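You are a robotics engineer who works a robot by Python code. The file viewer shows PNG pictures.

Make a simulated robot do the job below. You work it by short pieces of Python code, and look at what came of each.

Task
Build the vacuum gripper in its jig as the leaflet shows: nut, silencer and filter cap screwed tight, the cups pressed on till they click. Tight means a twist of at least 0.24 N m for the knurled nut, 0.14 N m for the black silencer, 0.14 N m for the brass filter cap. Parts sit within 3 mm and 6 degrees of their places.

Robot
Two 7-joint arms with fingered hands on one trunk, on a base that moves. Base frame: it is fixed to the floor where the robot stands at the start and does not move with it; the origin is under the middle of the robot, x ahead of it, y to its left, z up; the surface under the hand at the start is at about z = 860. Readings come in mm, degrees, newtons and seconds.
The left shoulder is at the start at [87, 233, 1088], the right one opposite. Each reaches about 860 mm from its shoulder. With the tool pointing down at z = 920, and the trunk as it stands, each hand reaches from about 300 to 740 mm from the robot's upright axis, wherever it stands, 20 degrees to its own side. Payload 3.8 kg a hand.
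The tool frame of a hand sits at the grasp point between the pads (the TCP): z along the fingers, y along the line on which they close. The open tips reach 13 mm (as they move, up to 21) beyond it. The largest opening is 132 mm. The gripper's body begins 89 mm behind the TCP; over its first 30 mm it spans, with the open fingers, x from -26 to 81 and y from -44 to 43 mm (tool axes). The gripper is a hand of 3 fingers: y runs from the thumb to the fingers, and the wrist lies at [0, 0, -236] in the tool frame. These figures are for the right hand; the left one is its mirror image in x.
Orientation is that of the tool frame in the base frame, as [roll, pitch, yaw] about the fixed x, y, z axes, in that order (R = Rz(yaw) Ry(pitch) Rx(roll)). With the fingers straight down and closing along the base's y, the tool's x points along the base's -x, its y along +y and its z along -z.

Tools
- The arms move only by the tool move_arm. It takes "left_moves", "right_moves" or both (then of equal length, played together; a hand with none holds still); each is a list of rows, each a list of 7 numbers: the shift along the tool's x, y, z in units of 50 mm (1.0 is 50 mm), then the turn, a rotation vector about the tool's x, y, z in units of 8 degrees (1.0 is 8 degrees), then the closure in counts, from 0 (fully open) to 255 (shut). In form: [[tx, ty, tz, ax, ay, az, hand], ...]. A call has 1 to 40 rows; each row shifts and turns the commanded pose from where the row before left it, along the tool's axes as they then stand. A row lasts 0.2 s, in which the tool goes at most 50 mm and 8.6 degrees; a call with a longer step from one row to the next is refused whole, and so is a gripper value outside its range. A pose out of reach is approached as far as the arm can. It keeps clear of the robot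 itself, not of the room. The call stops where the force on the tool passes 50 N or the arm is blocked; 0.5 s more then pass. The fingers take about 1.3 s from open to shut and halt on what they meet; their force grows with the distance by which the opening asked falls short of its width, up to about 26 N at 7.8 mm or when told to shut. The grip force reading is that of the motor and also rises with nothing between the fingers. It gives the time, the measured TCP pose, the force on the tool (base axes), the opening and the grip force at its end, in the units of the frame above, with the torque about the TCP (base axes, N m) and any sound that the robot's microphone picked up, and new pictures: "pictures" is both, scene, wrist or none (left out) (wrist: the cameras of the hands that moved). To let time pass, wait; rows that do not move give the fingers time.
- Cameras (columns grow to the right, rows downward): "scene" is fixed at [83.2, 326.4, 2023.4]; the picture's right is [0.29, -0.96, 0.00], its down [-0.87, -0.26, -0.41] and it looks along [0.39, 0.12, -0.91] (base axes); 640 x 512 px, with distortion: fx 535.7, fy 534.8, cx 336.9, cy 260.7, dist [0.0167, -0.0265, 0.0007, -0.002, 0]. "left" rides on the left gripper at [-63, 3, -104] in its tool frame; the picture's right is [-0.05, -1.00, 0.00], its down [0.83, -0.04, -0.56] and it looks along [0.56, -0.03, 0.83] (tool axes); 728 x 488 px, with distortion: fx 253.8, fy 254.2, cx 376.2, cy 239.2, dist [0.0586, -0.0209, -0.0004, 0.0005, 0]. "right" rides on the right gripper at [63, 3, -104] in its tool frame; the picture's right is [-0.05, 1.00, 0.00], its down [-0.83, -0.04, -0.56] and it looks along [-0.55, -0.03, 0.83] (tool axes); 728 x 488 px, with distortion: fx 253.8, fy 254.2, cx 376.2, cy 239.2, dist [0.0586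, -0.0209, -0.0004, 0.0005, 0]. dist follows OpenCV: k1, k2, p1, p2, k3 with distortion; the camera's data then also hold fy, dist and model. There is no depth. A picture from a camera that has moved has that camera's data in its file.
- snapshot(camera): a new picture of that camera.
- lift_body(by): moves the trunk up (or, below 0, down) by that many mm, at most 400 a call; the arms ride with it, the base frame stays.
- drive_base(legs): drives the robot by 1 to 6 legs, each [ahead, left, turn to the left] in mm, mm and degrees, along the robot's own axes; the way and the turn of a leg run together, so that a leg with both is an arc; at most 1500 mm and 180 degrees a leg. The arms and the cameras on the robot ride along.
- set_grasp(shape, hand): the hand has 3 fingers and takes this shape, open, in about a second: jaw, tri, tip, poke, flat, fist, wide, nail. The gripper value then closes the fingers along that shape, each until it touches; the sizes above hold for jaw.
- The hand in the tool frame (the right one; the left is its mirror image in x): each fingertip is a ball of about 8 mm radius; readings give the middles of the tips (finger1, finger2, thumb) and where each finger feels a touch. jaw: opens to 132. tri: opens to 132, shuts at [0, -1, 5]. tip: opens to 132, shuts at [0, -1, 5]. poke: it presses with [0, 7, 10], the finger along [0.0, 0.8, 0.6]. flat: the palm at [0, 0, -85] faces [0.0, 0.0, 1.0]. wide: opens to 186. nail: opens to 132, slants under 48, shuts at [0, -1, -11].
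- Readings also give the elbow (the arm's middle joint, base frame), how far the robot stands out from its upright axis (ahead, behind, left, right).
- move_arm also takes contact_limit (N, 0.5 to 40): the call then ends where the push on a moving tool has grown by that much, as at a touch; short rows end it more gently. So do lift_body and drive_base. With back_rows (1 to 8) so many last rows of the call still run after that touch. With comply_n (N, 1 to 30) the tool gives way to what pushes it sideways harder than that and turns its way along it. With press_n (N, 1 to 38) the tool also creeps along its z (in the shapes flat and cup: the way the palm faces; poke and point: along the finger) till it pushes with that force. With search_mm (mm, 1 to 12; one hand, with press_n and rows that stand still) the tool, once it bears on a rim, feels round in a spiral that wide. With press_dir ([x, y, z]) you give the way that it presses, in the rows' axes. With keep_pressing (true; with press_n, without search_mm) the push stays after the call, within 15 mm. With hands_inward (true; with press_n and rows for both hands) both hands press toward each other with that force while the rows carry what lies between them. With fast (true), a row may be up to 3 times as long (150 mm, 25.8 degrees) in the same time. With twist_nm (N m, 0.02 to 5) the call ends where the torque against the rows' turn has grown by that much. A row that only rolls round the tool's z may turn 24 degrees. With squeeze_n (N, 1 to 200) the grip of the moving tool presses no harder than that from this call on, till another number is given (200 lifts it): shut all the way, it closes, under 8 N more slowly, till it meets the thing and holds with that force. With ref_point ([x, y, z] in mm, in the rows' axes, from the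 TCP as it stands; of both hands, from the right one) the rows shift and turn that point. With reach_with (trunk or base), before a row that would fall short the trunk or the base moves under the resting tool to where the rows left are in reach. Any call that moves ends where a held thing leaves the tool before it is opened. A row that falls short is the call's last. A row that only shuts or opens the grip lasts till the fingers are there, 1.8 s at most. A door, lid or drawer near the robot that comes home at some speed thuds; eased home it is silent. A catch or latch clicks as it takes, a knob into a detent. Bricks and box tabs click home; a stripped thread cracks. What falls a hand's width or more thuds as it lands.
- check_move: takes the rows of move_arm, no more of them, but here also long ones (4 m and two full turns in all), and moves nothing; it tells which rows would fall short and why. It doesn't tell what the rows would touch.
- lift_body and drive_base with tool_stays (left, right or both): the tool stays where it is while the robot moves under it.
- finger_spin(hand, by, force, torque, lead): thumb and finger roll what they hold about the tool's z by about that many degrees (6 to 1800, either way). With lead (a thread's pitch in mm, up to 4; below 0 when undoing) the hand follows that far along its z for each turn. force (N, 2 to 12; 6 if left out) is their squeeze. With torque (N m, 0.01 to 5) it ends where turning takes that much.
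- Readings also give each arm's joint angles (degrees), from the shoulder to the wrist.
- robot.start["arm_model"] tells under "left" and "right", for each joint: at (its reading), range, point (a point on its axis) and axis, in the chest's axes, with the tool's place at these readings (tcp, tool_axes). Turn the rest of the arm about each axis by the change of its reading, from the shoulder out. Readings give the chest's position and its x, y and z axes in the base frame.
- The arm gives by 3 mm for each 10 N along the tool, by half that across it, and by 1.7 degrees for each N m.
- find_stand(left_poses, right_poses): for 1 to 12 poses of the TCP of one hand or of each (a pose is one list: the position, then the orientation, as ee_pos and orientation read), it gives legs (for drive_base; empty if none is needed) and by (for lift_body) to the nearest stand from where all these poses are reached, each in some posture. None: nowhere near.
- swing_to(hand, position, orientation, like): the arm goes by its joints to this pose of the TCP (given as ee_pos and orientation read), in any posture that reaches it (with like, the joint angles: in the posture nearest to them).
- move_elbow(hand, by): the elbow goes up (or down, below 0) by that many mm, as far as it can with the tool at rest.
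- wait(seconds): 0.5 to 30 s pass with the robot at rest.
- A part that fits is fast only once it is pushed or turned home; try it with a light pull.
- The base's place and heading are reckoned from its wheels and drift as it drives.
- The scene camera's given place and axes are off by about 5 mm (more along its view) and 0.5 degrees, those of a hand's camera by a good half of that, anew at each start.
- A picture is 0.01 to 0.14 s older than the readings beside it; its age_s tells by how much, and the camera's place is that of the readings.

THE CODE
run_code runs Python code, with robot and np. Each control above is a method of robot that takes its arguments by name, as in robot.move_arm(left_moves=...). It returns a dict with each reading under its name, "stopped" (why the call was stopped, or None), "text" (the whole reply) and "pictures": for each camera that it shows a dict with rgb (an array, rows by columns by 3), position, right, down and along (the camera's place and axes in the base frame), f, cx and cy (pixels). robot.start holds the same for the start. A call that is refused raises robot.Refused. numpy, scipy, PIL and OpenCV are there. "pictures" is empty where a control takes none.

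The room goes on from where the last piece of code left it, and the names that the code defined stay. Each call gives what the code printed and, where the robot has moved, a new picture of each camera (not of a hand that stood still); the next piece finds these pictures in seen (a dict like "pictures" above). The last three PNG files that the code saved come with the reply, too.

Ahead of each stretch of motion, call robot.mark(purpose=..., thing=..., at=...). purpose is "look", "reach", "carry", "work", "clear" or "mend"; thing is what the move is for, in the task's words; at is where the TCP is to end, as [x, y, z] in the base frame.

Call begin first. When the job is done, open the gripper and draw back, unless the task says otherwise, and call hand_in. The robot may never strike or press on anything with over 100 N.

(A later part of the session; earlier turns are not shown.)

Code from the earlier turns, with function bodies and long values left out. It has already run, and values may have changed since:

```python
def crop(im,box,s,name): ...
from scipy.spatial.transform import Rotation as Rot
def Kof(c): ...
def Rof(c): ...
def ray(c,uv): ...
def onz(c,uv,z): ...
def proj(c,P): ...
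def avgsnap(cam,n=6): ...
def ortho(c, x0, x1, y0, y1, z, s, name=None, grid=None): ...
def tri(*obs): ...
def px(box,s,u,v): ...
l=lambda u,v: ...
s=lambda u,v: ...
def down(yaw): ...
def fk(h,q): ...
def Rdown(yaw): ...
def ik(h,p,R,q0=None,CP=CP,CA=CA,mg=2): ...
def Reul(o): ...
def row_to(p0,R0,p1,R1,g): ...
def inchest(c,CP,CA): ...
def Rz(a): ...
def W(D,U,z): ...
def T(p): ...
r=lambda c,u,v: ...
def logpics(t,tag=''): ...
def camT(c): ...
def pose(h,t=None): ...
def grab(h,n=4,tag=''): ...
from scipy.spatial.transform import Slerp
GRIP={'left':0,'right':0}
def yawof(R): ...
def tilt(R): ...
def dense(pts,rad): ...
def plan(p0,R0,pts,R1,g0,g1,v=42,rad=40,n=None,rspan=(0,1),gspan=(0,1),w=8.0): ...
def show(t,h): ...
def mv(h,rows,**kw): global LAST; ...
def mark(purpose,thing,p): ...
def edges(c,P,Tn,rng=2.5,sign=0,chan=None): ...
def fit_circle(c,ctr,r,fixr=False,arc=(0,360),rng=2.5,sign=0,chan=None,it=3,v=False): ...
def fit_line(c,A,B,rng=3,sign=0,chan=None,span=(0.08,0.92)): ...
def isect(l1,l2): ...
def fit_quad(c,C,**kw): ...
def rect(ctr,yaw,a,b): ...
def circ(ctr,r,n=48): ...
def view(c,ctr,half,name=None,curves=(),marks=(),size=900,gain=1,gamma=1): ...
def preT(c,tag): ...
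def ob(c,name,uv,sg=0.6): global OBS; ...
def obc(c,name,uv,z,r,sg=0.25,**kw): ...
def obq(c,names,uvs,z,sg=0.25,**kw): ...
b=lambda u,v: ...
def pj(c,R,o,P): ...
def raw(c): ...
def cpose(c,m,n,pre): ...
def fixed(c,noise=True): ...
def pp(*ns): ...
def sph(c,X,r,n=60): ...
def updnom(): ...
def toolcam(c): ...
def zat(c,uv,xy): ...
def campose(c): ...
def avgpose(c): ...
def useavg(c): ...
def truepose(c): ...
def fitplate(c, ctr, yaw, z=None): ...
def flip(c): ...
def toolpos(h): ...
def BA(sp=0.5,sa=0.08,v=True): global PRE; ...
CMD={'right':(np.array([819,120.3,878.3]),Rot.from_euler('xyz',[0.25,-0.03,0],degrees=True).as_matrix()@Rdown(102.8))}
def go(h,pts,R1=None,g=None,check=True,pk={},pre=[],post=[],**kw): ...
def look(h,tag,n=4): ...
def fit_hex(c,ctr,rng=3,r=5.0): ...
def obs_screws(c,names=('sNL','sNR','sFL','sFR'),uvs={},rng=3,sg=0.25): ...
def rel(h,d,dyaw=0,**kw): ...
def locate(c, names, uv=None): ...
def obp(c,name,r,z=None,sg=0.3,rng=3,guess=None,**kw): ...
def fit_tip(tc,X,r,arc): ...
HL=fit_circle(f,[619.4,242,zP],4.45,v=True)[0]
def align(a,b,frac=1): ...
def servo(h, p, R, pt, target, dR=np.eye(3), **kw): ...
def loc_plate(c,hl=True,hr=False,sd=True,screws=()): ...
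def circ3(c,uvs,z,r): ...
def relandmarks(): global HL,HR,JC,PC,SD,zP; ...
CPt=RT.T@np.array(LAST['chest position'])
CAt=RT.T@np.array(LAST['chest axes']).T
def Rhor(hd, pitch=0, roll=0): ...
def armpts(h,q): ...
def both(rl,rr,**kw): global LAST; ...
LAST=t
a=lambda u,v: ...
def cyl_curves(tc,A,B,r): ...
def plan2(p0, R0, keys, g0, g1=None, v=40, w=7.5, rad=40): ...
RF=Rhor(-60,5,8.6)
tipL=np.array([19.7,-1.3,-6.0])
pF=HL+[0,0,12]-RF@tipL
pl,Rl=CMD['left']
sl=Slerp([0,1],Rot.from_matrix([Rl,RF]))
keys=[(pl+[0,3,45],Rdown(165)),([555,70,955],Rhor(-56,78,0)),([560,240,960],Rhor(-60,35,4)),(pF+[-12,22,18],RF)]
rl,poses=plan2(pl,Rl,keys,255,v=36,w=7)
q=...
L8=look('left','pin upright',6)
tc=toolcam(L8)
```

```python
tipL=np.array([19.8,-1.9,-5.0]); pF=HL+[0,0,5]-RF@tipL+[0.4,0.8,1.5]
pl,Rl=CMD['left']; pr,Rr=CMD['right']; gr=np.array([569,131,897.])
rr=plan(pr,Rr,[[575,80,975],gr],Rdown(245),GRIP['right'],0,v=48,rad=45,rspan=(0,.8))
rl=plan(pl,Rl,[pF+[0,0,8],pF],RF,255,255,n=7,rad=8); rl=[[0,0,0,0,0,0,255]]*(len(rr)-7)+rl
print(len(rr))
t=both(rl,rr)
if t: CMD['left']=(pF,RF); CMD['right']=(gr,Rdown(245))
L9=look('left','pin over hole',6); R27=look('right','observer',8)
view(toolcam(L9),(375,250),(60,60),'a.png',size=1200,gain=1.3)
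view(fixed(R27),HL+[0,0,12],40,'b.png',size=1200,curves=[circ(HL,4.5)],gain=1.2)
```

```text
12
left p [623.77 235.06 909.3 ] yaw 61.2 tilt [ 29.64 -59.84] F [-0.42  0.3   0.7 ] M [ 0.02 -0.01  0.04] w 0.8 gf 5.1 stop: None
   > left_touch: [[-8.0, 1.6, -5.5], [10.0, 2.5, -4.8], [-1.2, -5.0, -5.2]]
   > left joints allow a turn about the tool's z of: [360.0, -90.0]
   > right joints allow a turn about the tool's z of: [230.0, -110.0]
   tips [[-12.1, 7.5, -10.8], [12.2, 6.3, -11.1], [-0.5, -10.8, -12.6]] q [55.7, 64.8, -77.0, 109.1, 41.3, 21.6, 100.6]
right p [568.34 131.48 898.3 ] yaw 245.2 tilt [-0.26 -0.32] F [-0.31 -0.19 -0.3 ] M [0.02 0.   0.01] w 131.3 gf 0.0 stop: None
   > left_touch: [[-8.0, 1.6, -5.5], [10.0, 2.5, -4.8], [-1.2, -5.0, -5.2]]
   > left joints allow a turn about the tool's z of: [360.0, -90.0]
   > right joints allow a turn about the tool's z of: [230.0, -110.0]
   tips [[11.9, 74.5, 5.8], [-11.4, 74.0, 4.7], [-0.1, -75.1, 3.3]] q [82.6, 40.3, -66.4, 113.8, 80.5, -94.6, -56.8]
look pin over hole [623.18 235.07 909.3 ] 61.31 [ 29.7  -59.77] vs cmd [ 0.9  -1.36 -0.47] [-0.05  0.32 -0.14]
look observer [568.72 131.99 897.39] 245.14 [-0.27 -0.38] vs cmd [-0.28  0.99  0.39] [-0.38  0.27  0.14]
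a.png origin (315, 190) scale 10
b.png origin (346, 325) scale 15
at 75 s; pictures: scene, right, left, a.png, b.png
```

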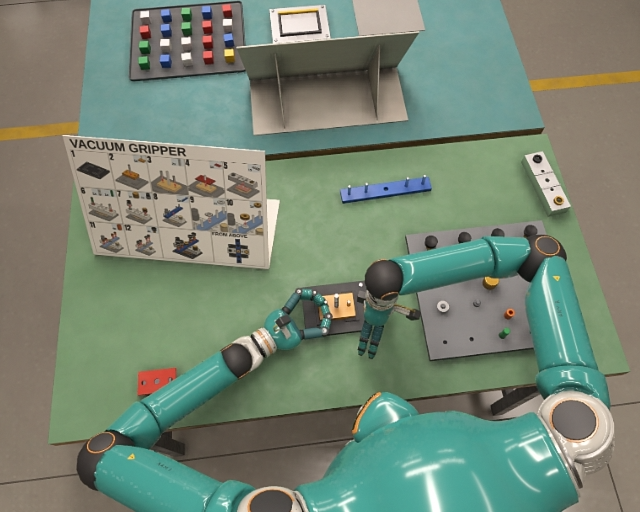

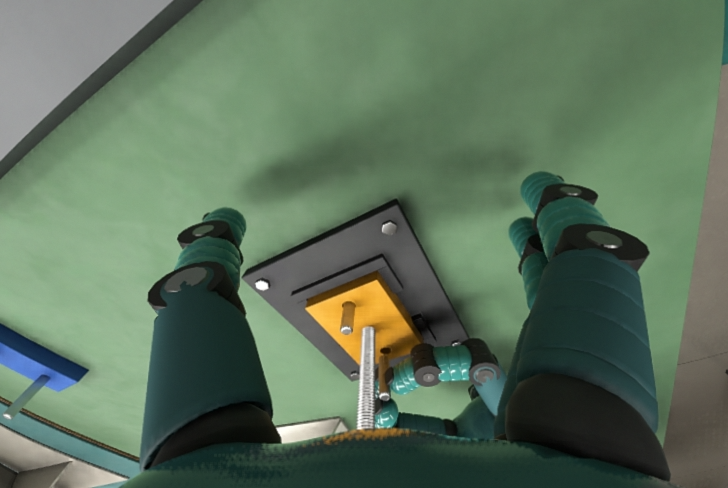

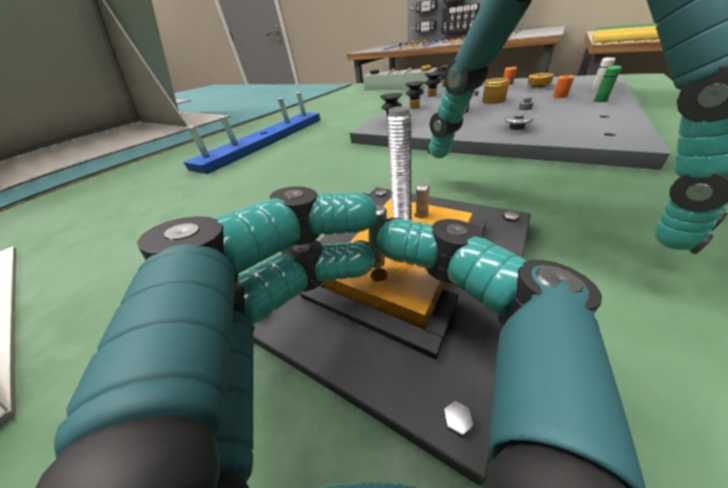

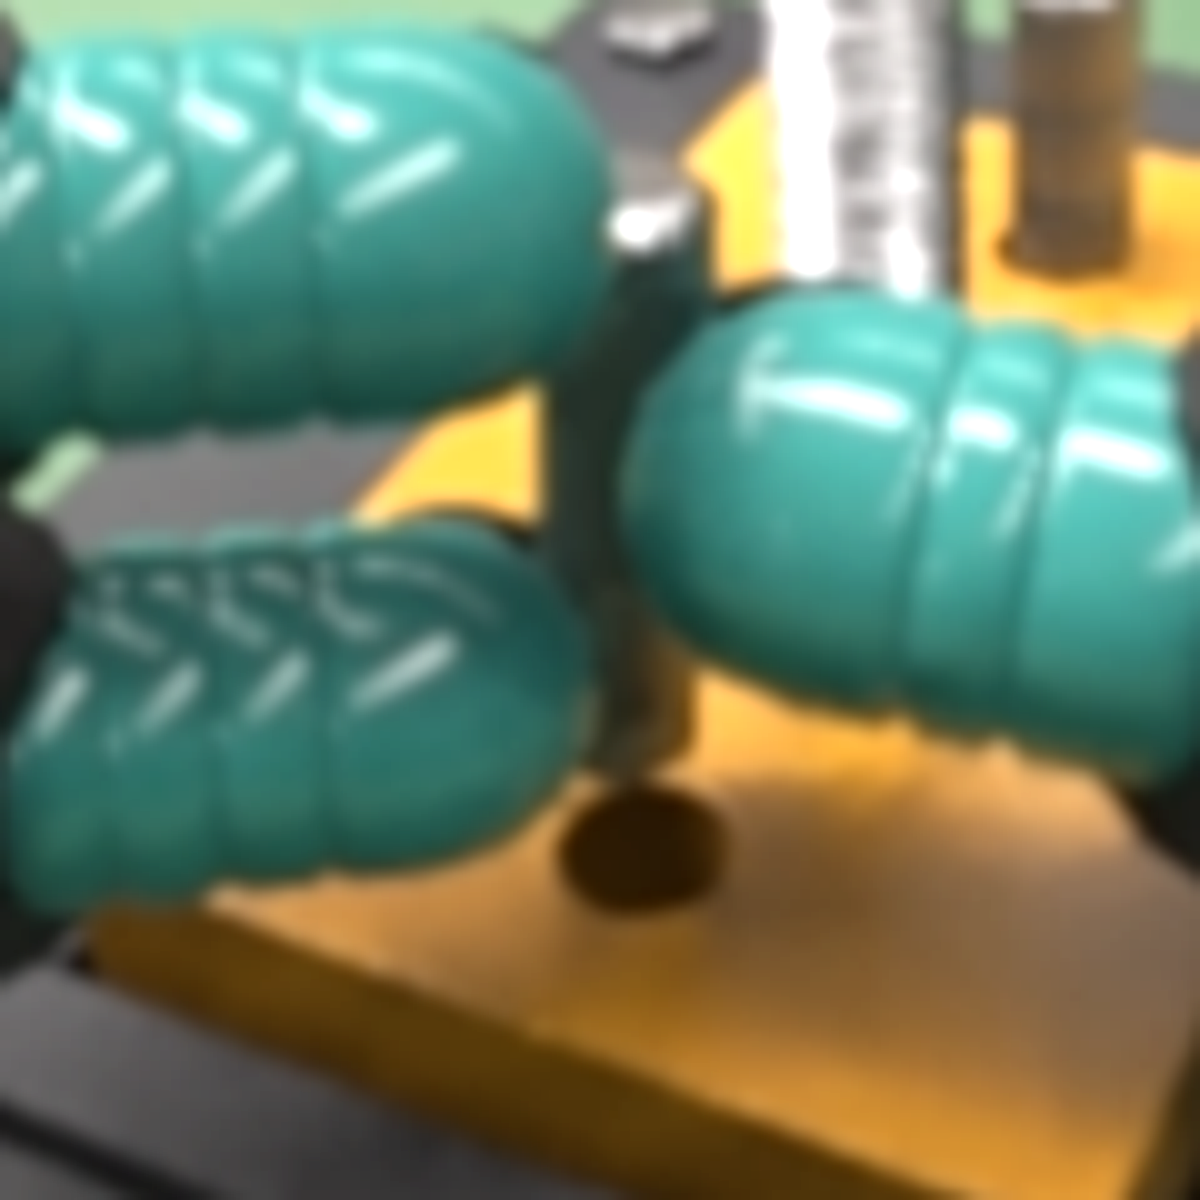

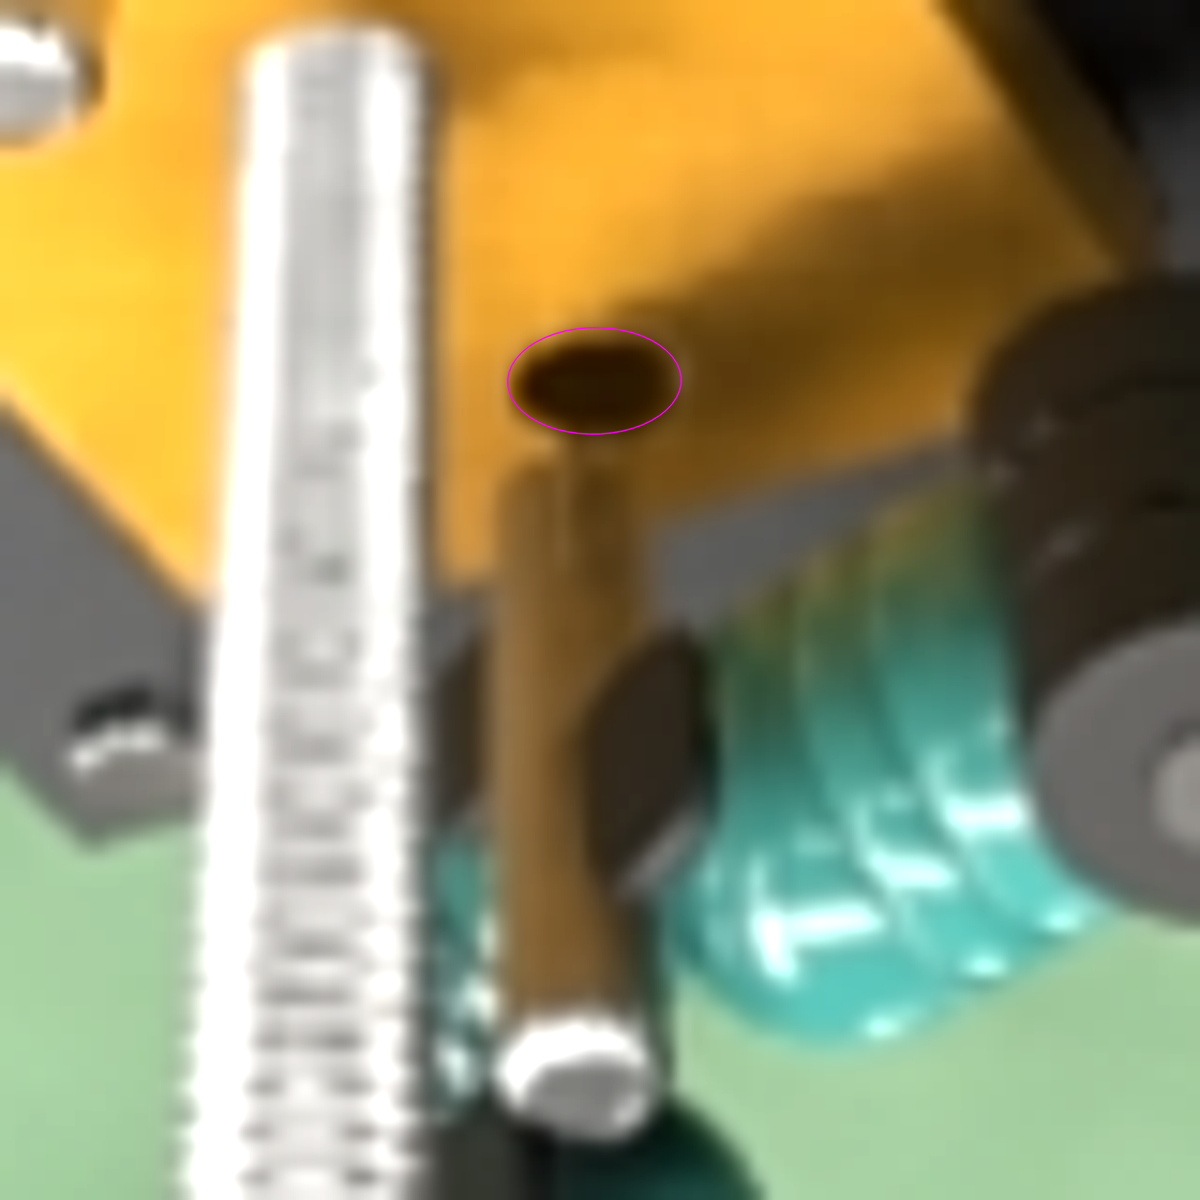

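```python
def loc2(c,screws,rng=6):
    c['n']=np.zeros(6)
    for k in range(2):
        obp(c,'jHL',4.5,rng=rng if k==0 else 2,sg=.15,chan=(1,.5,0),sign=-1)
        if k: obs_screws(c,screws,sg=.5)
        locate(c,('jHL',)+tuple(screws))
    return fixed(c)
fl=loc2(L9,('sNL',)); fr=loc2(R27,('sNR','sFR'))
aL=lambda u,v:px((315,190),10,u,v); aR=lambda u,v:px((346,325),15,u,v)
top,e=tri((fl,aL(632,183)),(fr,aR(592,1092))); print(top-HL,e)
bot,e=tri((fl,aL(620,728)),(fr,aR(568,497))); print(bot-HL,e,np.linalg.norm(top-bot))
ax=(bot-top)/np.linalg.norm(bot-top); print(ax,np.degrees(np.arccos(-ax[2])))
p,R=truepose(L9); print('in tool',R.T@(top-p),R.T@(bot-p))
view(fl,(375,250),(60,60),'a.png',size=1200,gain=1.3,curves=[cyl_curves(fl,top+1.2*ax,bot,4),circ(HL,4.5)])
view(fr,HL+[0,0,12],40,'b.png',size=1200,curves=[cyl_curves(fr,top+1.2*ax,bot,4),circ(HL,4.5)],gain=1.2)
```

```text
pin over hole jHL [619.56 241.2  883.93] d [ 0.1  -0.78  0.  ] r 4.22 rms 0.08
n [ 0.08  0.46 -0.32  0.02  0.    0.01] res [-0.05  0.1 ]
pin over hole jHL [619.47 241.97 883.93] d [ 0.   -0.01  0.  ] r 4.20 rms 0.08
pin over hole sNL [-0.01  0.44  0.  ] r 4.77 rms 0.05
n [ 0.2   0.14 -0.61  0.02  0.02  0.06] res [-0.48  0.52  1.02 -0.94]
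observer jHL [619.71 242.4  883.93] d [0.24 0.42 0.  ] r 4.15 rms 0.14
n [-0.07 -0.09 -0.17 -0.01  0.01  0.  ] res [ 0.01 -0.06]
observer jHL [619.48 242.   883.93] d [0.02 0.02 0.  ] r 4.13 rms 0.14
observer sNR [-0.29  0.82  0.  ] r 4.77 rms 0.21
observer sFR [-0.43  0.8   0.  ] r 4.85 rms 0.14
n [-0.2  -0.84  0.26 -0.02 -0.01  0.05] res [ 0.88  0.18 -1.49 -0.38 -1.08 -0.63]
[-0.73 -4.35 35.7 ] [0.05 0.05]
[ 1.2  -1.34  6.49] [0.12 0.12] 29.42750493755582
[ 0.07  0.1  -0.99] 6.976135294826457
in tool [-10.85  -1.35  -5.34] [18.54 -2.42 -4.37]
a.png origin (315, 190) scale 10
b.png origin (346, 325) scale 15
at 75 s; pictures: a.png, b.png
```

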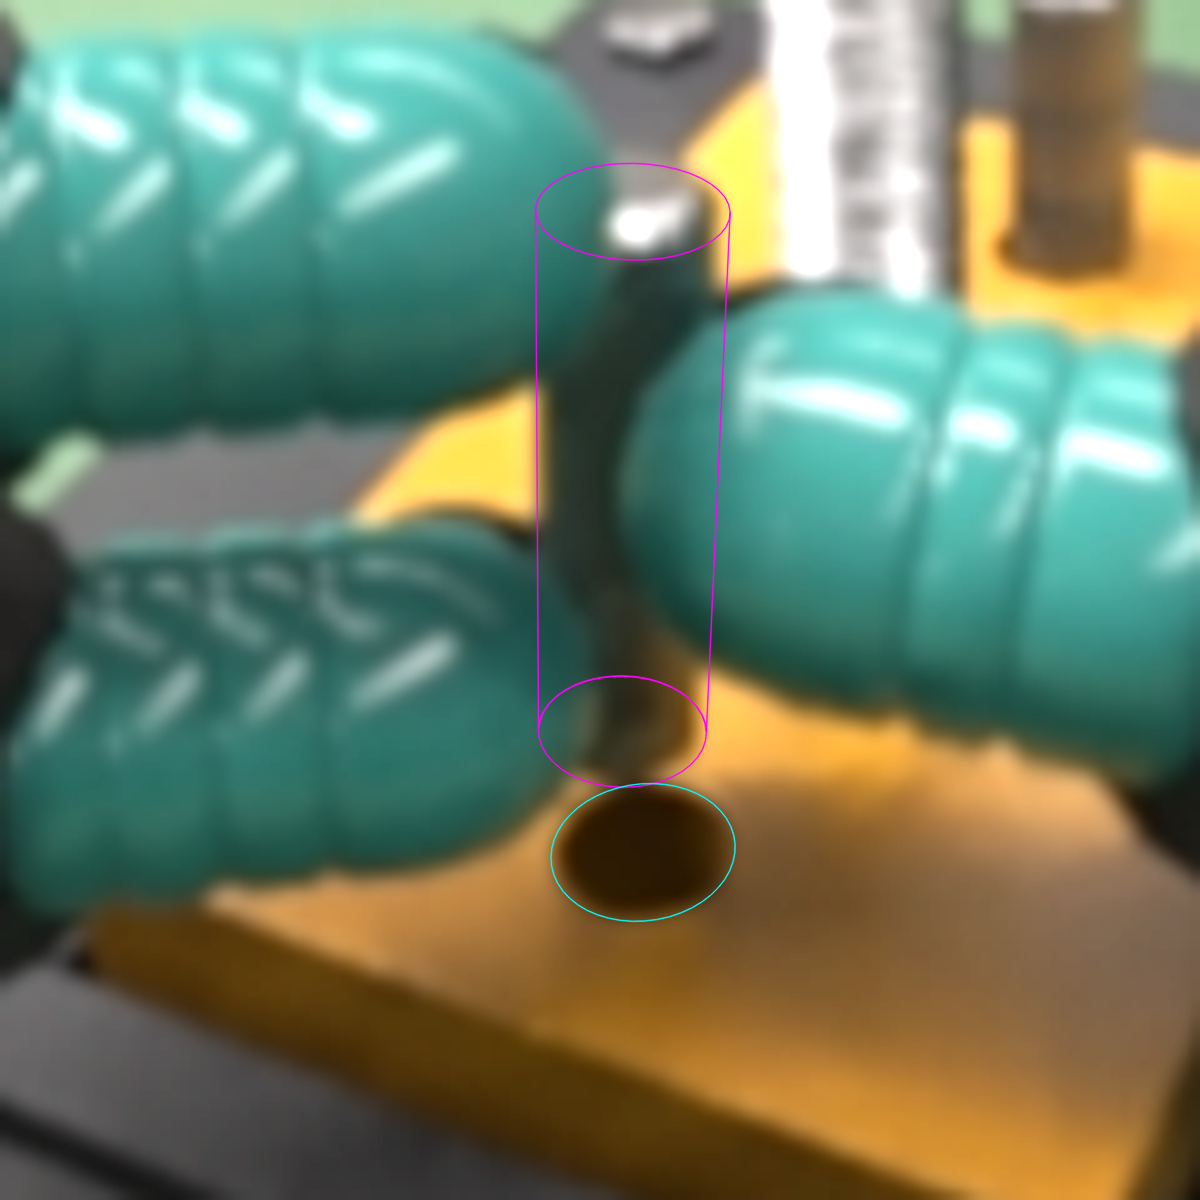

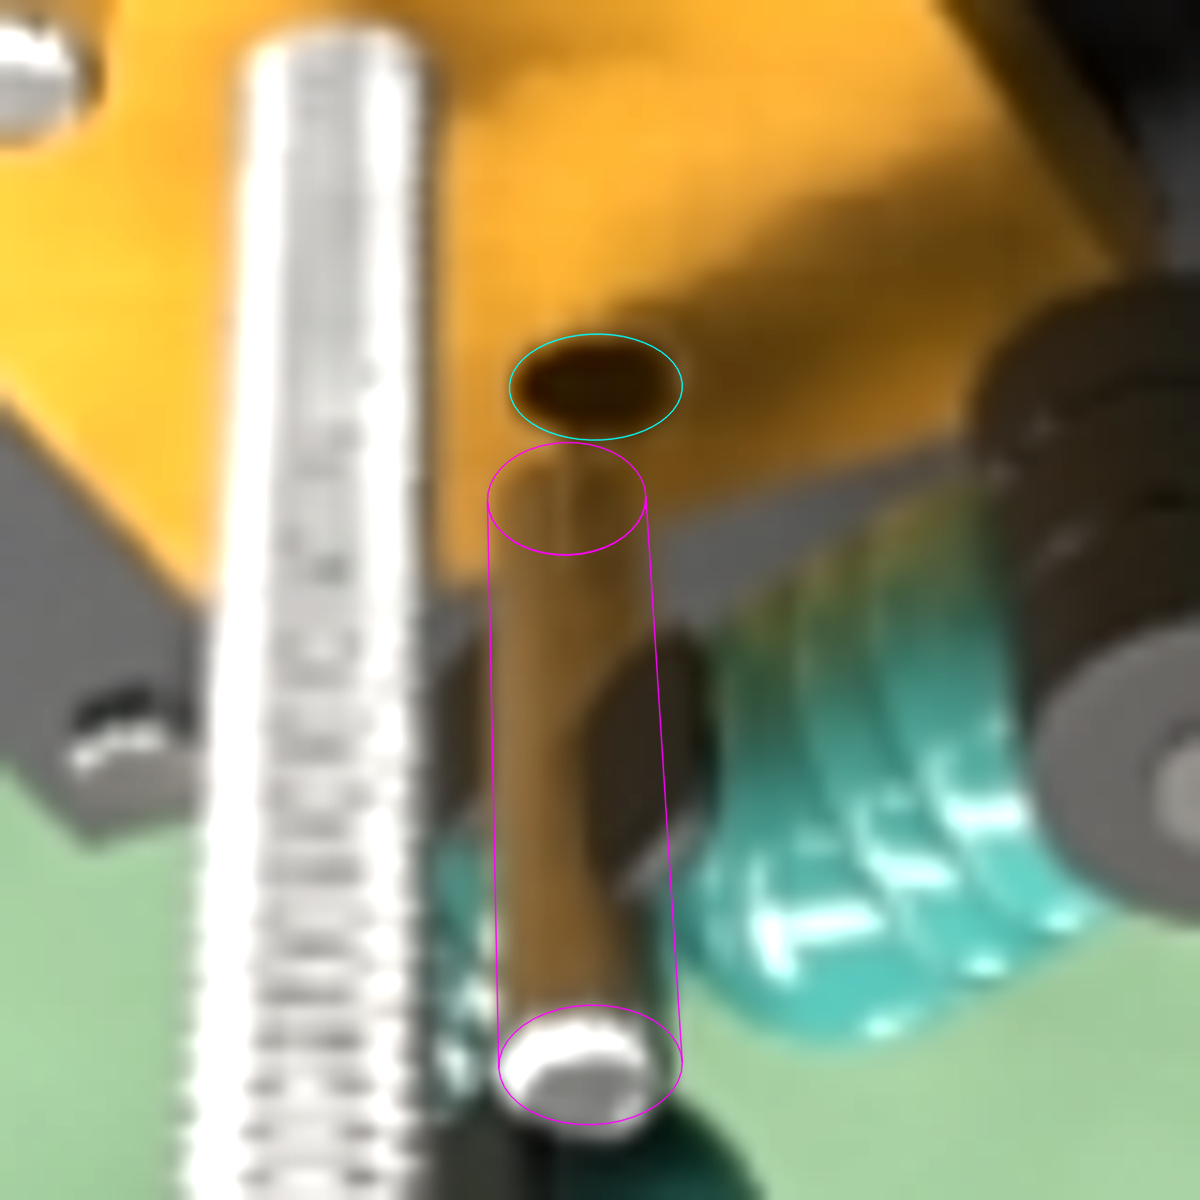

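```python
botT=R.T@(bot-p); topT=R.T@(top-p)
rel('left',[-1.25,1.3,-4.3],pk=dict(n=3))
L10=look('left','pin at mouth',6); R28=look('right','observer',8); R28['n']=R27['n']; fr=fixed(R28)
obs_screws(L10,('sNL',),sg=.3); obp(L10,'jSD',4,sg=.7)
locate(L10,('sNL','jSD')); fl=fixed(L10); p,R=truepose(L10); bot=p+R@botT; top=p+R@topT; print(bot-HL)
view(fl,(375,250),(60,60),'a.png',size=1200,gain=1.3,curves=[cyl_curves(fl,top+1.2*ax,bot,4),circ(HL,4.5)])
view(fr,HL+[0,0,12],40,'b.png',size=1200,curves=[cyl_curves(fr,top+1.2*ax,bot,4),circ(HL,4.5)],gain=1.2)
```

```text
left p [621.62 237.34 905.6 ] yaw 61.2 tilt [ 29.63 -59.85] F [-0.67 -0.03  0.  ] M [ 0.02 -0.02 -0.01] w 0.8 gf 4.9 stop: None
   > left_touch: [[-8.0, 1.7, -5.0], [9.9, 2.1, -5.6], [-1.3, -5.1, -5.2]]
   > left joints allow a turn about the tool's z of: [360.0, -90.0]
   tips [[-12.1, 7.5, -10.8], [12.2, 6.3, -11.1], [-0.5, -10.8, -12.6]] q [55.0, 64.8, -77.1, 108.9, 41.1, 22.1, 100.2]
look pin at mouth [621.05 237.52 905.28] 61.15 [ 29.67 -59.81] vs cmd [ 0.01 -0.21 -0.2 ] [-0.1   0.33 -0.17]
look observer [568.77 131.62 898.65] 245.18 [-0.17 -0.26] vs cmd [-0.23  0.62  1.65] [-0.26  0.17  0.18]
pin at mouth sNL [0.98 0.49 0.  ] r 4.85 rms 0.05
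pin at mouth jSD [621.85 211.26 950.93] d [ 2.23 -2.86  0.  ] r 4.28 rms 0.29
n [-0.81 -0.6  -0.49 -0.01  0.07  0.03] res [ 0.65 -0.2  -0.98  0.67]
[-2.05  0.28  2.58]
a.png origin (315, 190) scale 10
b.png origin (346, 324) scale 15
at 76 s; pictures: scene, left, a.png, b.png
```

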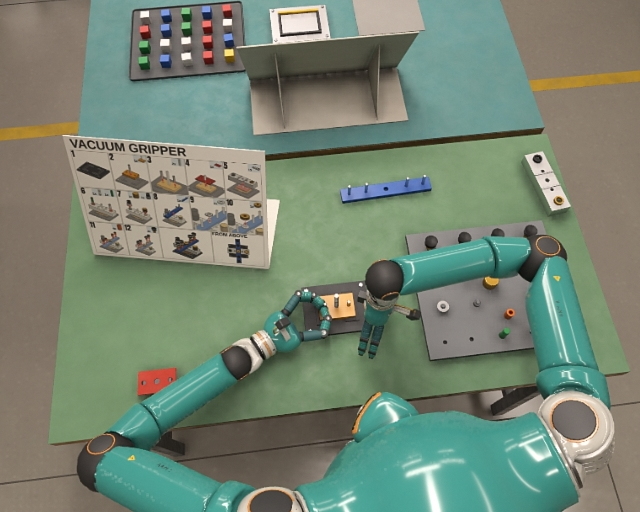

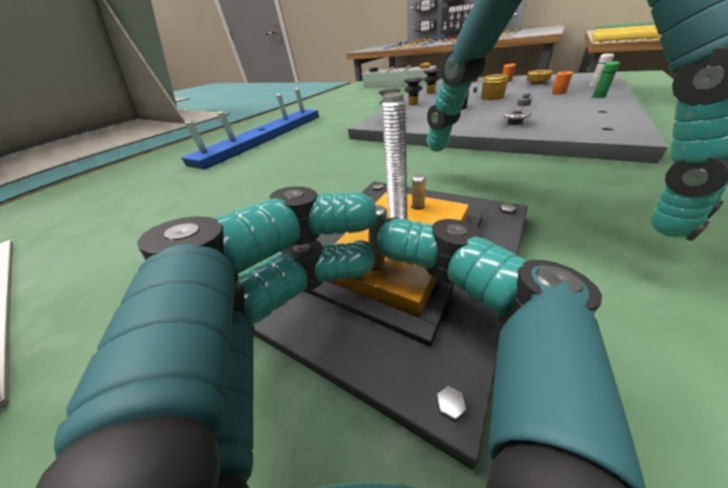

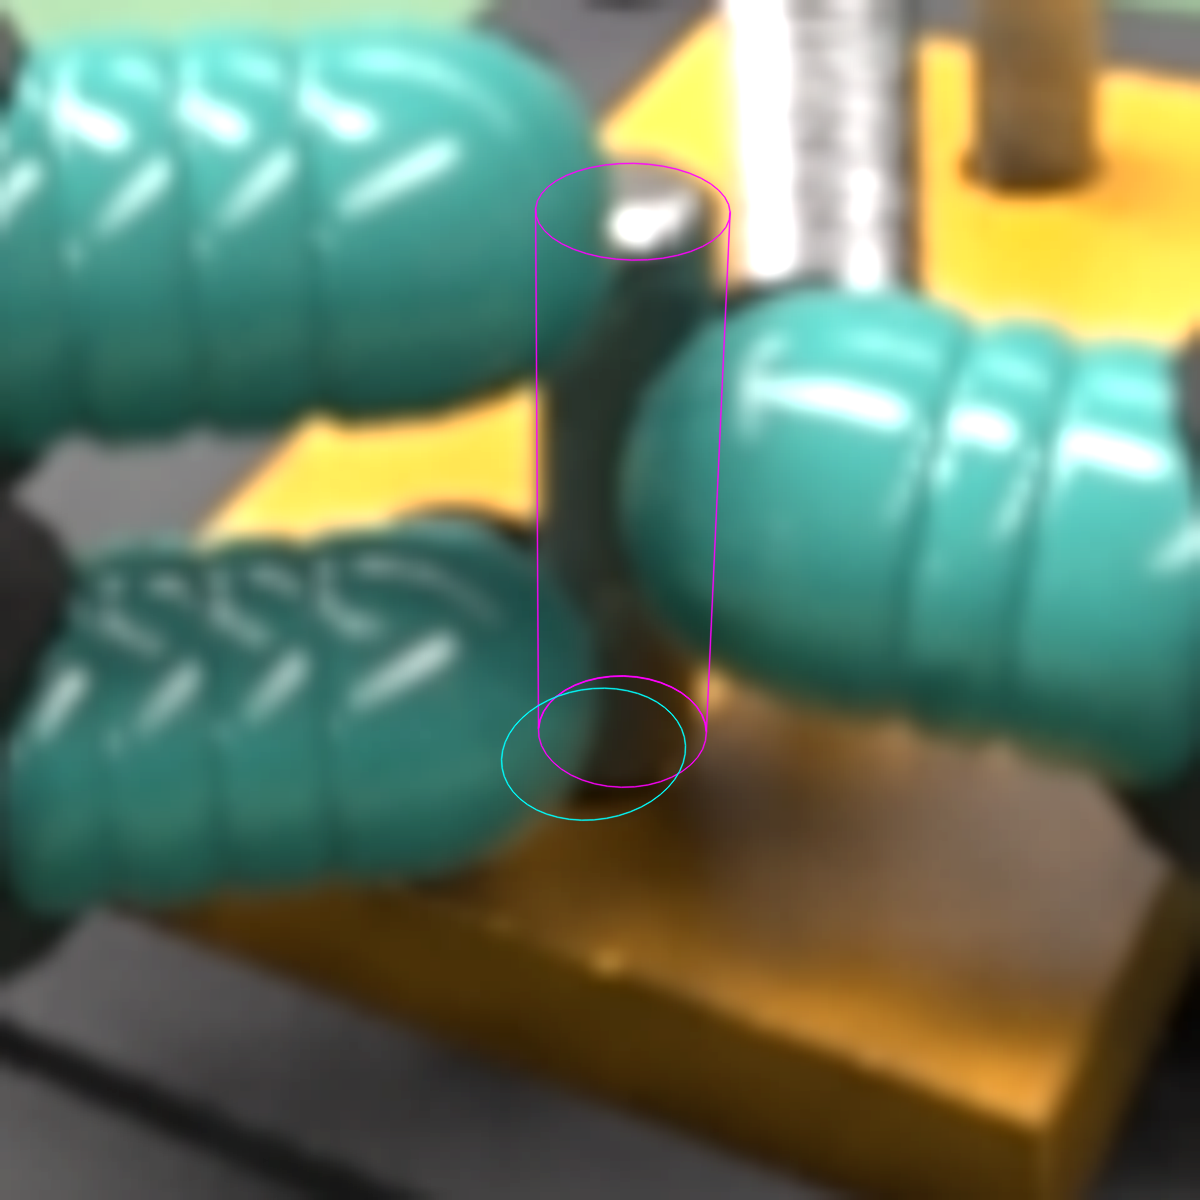

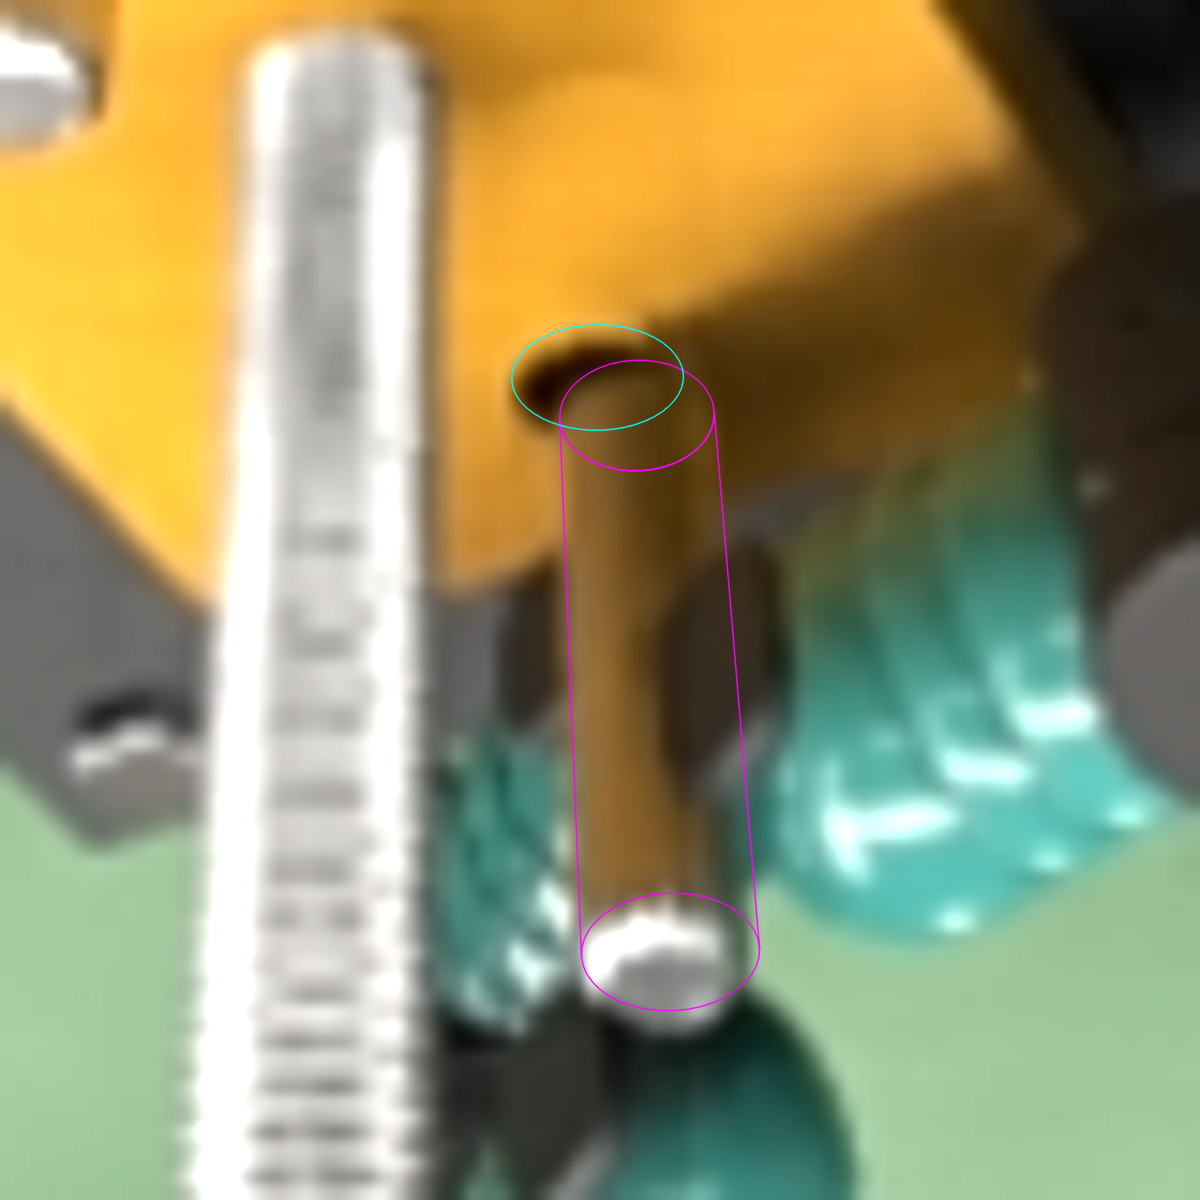

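```python
rel('left',[1.9,-0.3,-0.8],pk=dict(n=2),post=[[0,0,0,0,0,0,255]])
def chk(tag):
    global fl,fr,bot,top,Lx,Rx
    Lx=look('left',tag,6); Rx=look('right','observer',8)
    for k in range(2): obs_screws(Rx,('sNR','sFR'),sg=.3); locate(Rx,('sNR','sFR'))
    for k in range(2): obs_screws(Lx,('sNL',),sg=.3); locate(Lx,('sNL',))
    fr=fixed(Rx); fl=fixed(Lx); p,R=truepose(Lx); bot=p+R@botT; top=p+R@topT; print('by left',bot-HL)
    view(fl,(375,250),(60,60),'a.png',size=1200,gain=1.6,curves=[cyl_curves(fl,top+1.2*ax,bot,4),circ(HL,4.5)])
    view(fr,HL+[0,0,12],40,'b.png',size=1200,gain=1.5,curves=[circ(HL,4.5)])
chk('pin at mouth 2')
```

```text
left p [622.56 237.25 902.3 ] yaw 61.2 tilt [ 29.63 -59.85] F [ 0.08 -0.8   0.9 ] M [ 0.02  0.01 -0.02] w 0.8 gf 5.2 stop: None
   > left_touch: [[-7.7, 1.9, -4.6], [9.8, 2.6, -5.2], [-0.4, -5.0, -4.3]]
   > left joints allow a turn about the tool's z of: [360.0, -90.0]
   tips [[-12.1, 7.5, -10.8], [12.2, 6.3, -11.1], [-0.5, -10.8, -12.6]] q [55.3, 64.5, -77.3, 108.4, 41.0, 22.3, 100.5]
look pin at mouth 2 [622.42 237.05 902.99] 61.01 [ 29.69 -59.8 ] vs cmd [-0.52 -0.38 -1.69] [-0.13  0.32 -0.16]
look observer [568.82 131.59 898.65] 245.18 [-0.17 -0.26] vs cmd [-0.18  0.59  1.65] [-0.26  0.17  0.18]
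observer sNR [-0.03  1.41  0.  ] r 4.78 rms 0.21
observer sFR [0.72 1.42 0.  ] r 4.92 rms 0.13
n [ 0.17 -0.78 -0.72 -0.05  0.01 -0.01] res [-0.43 -0.2   0.19 -0.3 ]
observer sNR [-0.06  0.07  0.  ] r 4.75 rms 0.21
observer sFR [0.07 0.03 0.  ] r 4.89 rms 0.12
n [ 0.18 -0.78 -0.71 -0.05  0.01 -0.01] res [-0.43 -0.2   0.19 -0.29]
pin at mouth 2 sNL [0.45 0.71 0.  ] r 4.76 rms 0.05
n [-0.42 -0.57  0.21 -0.02  0.01 -0.  ] res [ 0.17 -0.11]
pin at mouth 2 sNL [0.01 0.02 0.  ] r 4.77 rms 0.05
n [-0.42 -0.57  0.21 -0.02  0.01 -0.  ] res [ 0.17 -0.11]
by left [-0.24 -0.21  1.05]
a.png origin (315, 190) scale 10
b.png origin (347, 325) scale 15
at 77 s; pictures: scene, a.png, b.png
```

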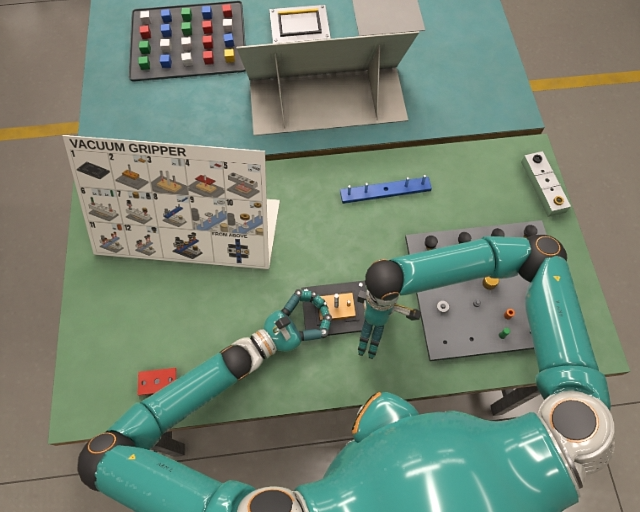

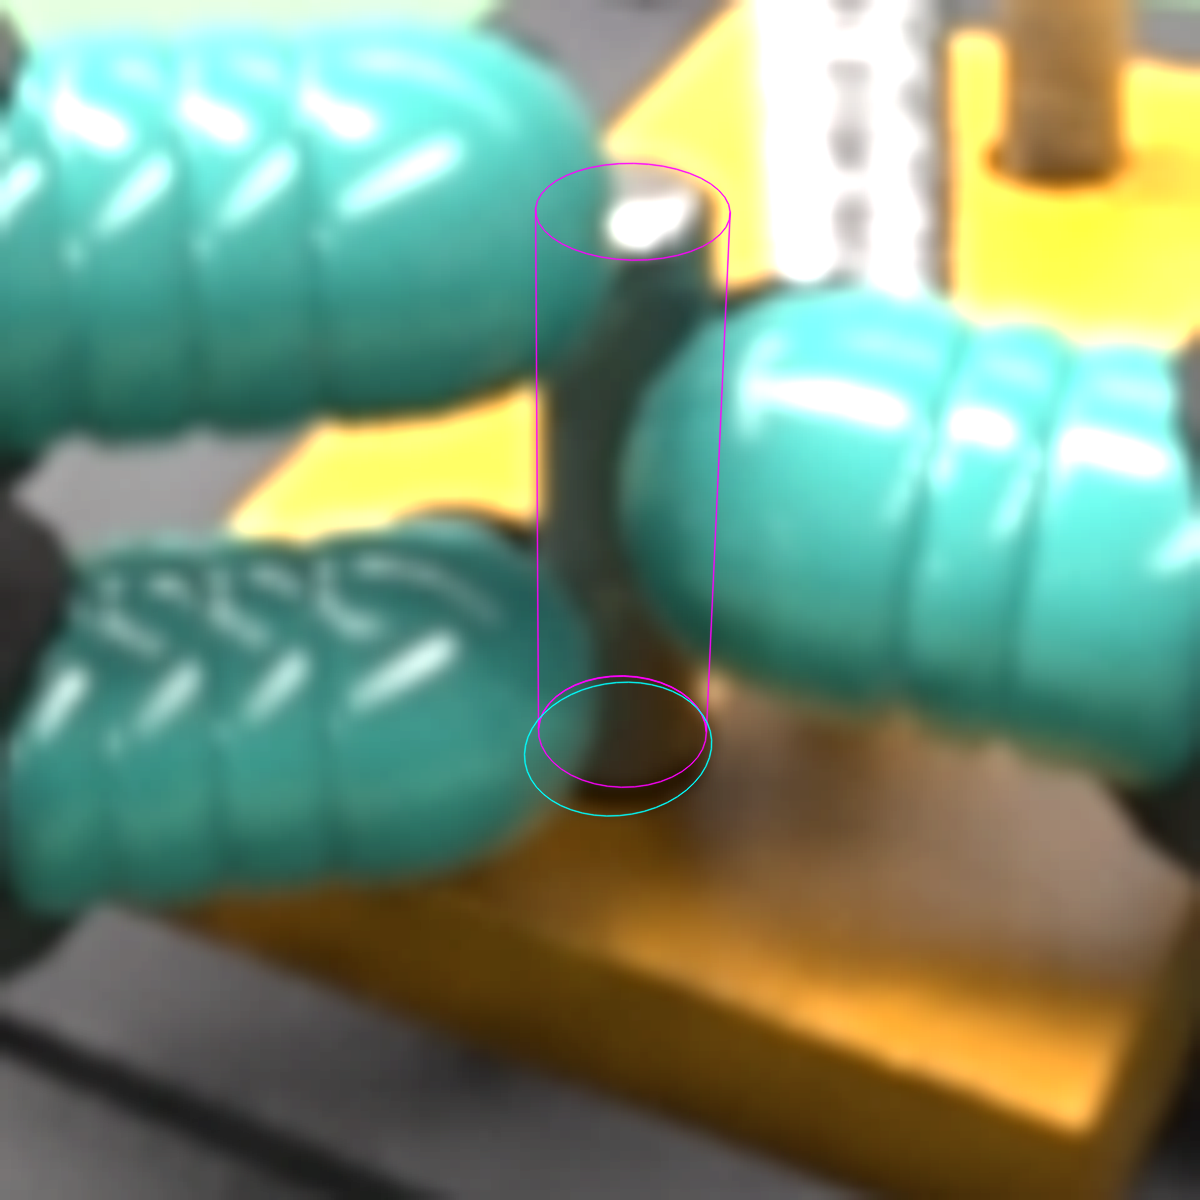

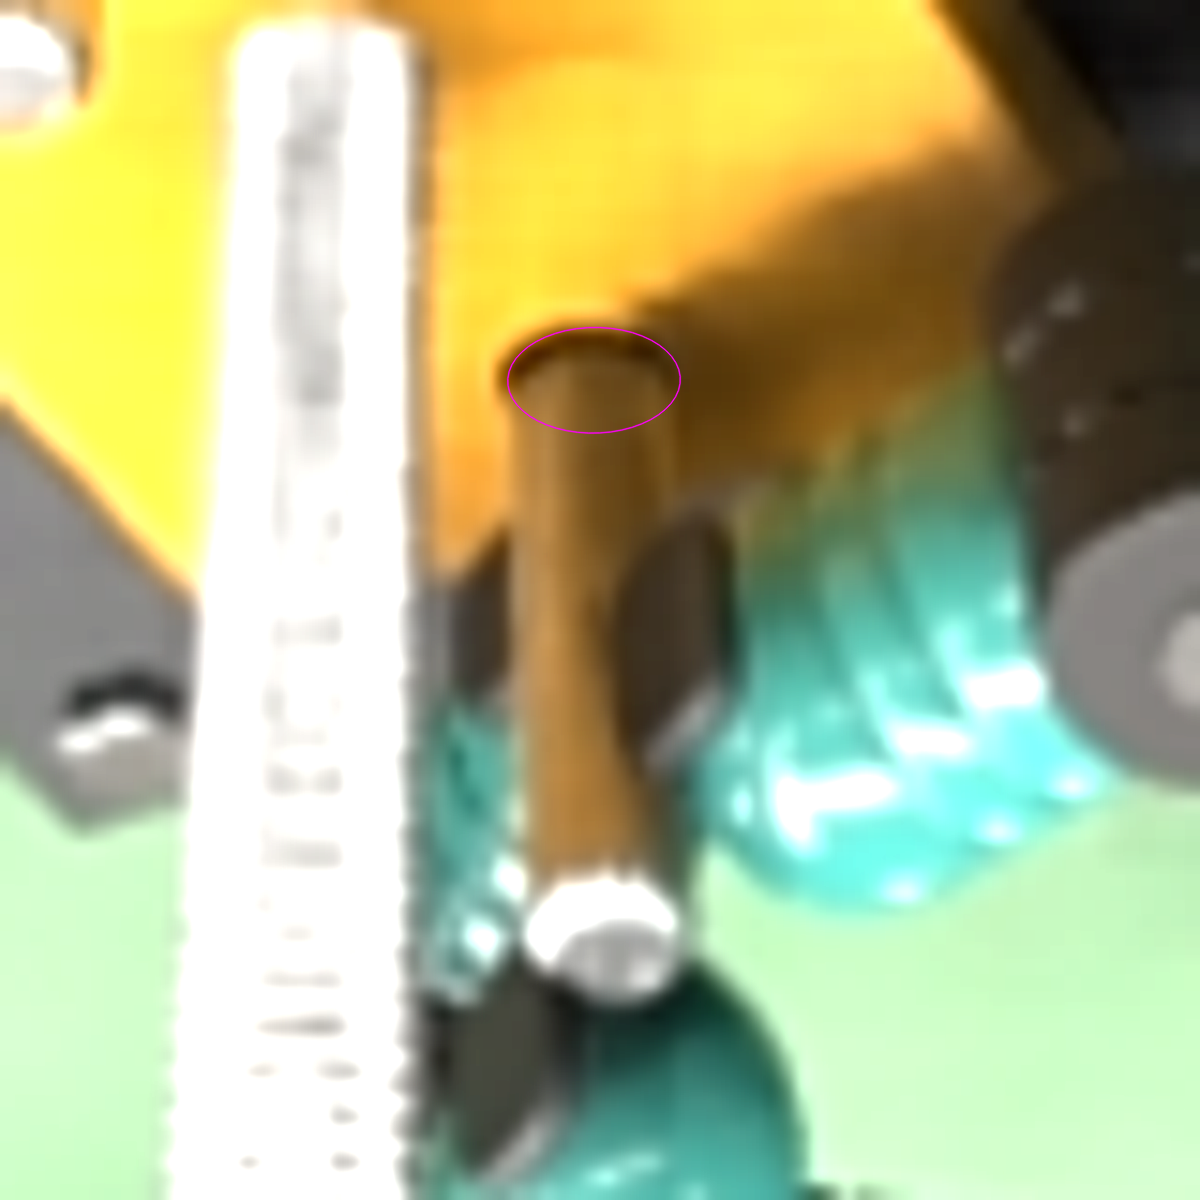

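```python
rel('left',[0.15,0.1,-2.6],pk=dict(n=3),post=[[0,0,0,0,0,0,255]]*2)
chk('pin tip in')
```

```text
left p [621.29 236.61 901.3 ] yaw 61.2 tilt [ 29.53 -59.95] F [ 0.16 -0.62 -0.2 ] M [-0.    0.04 -0.01] w 0.7 gf 4.7 stop: None
   > left_touch: [[-8.2, 1.4, -5.9], [10.0, 2.2, -5.6], [-1.0, -4.7, -5.0]]
   > left joints allow a turn about the tool's z of: [360.0, -90.0]
   tips [[-12.1, 7.5, -10.8], [12.2, 6.3, -11.1], [-0.5, -10.8, -12.6]] q [55.2, 64.3, -77.4, 108.1, 40.9, 22.4, 100.4]
look pin tip in [621.79 236.76 901.25] 61.13 [ 29.61 -59.87] vs cmd [-1.3  -0.77 -0.83] [-0.11  0.34 -0.23]
look observer [568.81 131.59 898.65] 245.18 [-0.17 -0.26] vs cmd [-0.19  0.59  1.65] [-0.26  0.17  0.18]
observer sNR [-0.   1.4  0. ] r 4.81 rms 0.22
observer sFR [0.8  1.33 0.  ] r 4.87 rms 0.11
n [ 0.16 -0.72 -0.77 -0.05  0.01 -0.  ] res [-0.53 -0.29  0.32 -0.18]
observer sNR [-0.06  0.09  0.  ] r 4.77 rms 0.22
observer sFR [0.09 0.02 0.  ] r 4.83 rms 0.11
n [ 0.16 -0.73 -0.77 -0.05  0.01 -0.01] res [-0.51 -0.27  0.3  -0.21]
pin tip in sNL [-0.45  0.6   0.  ] r 4.79 rms 0.05
n [ 0.42 -0.49  0.19 -0.02 -0.01  0.  ] res [-0.04 -0.14]
pin tip in sNL [-0.01  0.01  0.  ] r 4.80 rms 0.05
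n [ 0.42 -0.49  0.19 -0.02 -0.01  0.  ] res [-0.04 -0.14]
by left [ 0.01 -0.39 -0.7 ]
a.png origin (315, 190) scale 10
b.png origin (347, 325) scale 15
at 78 s; pictures: scene, a.png, b.png
```

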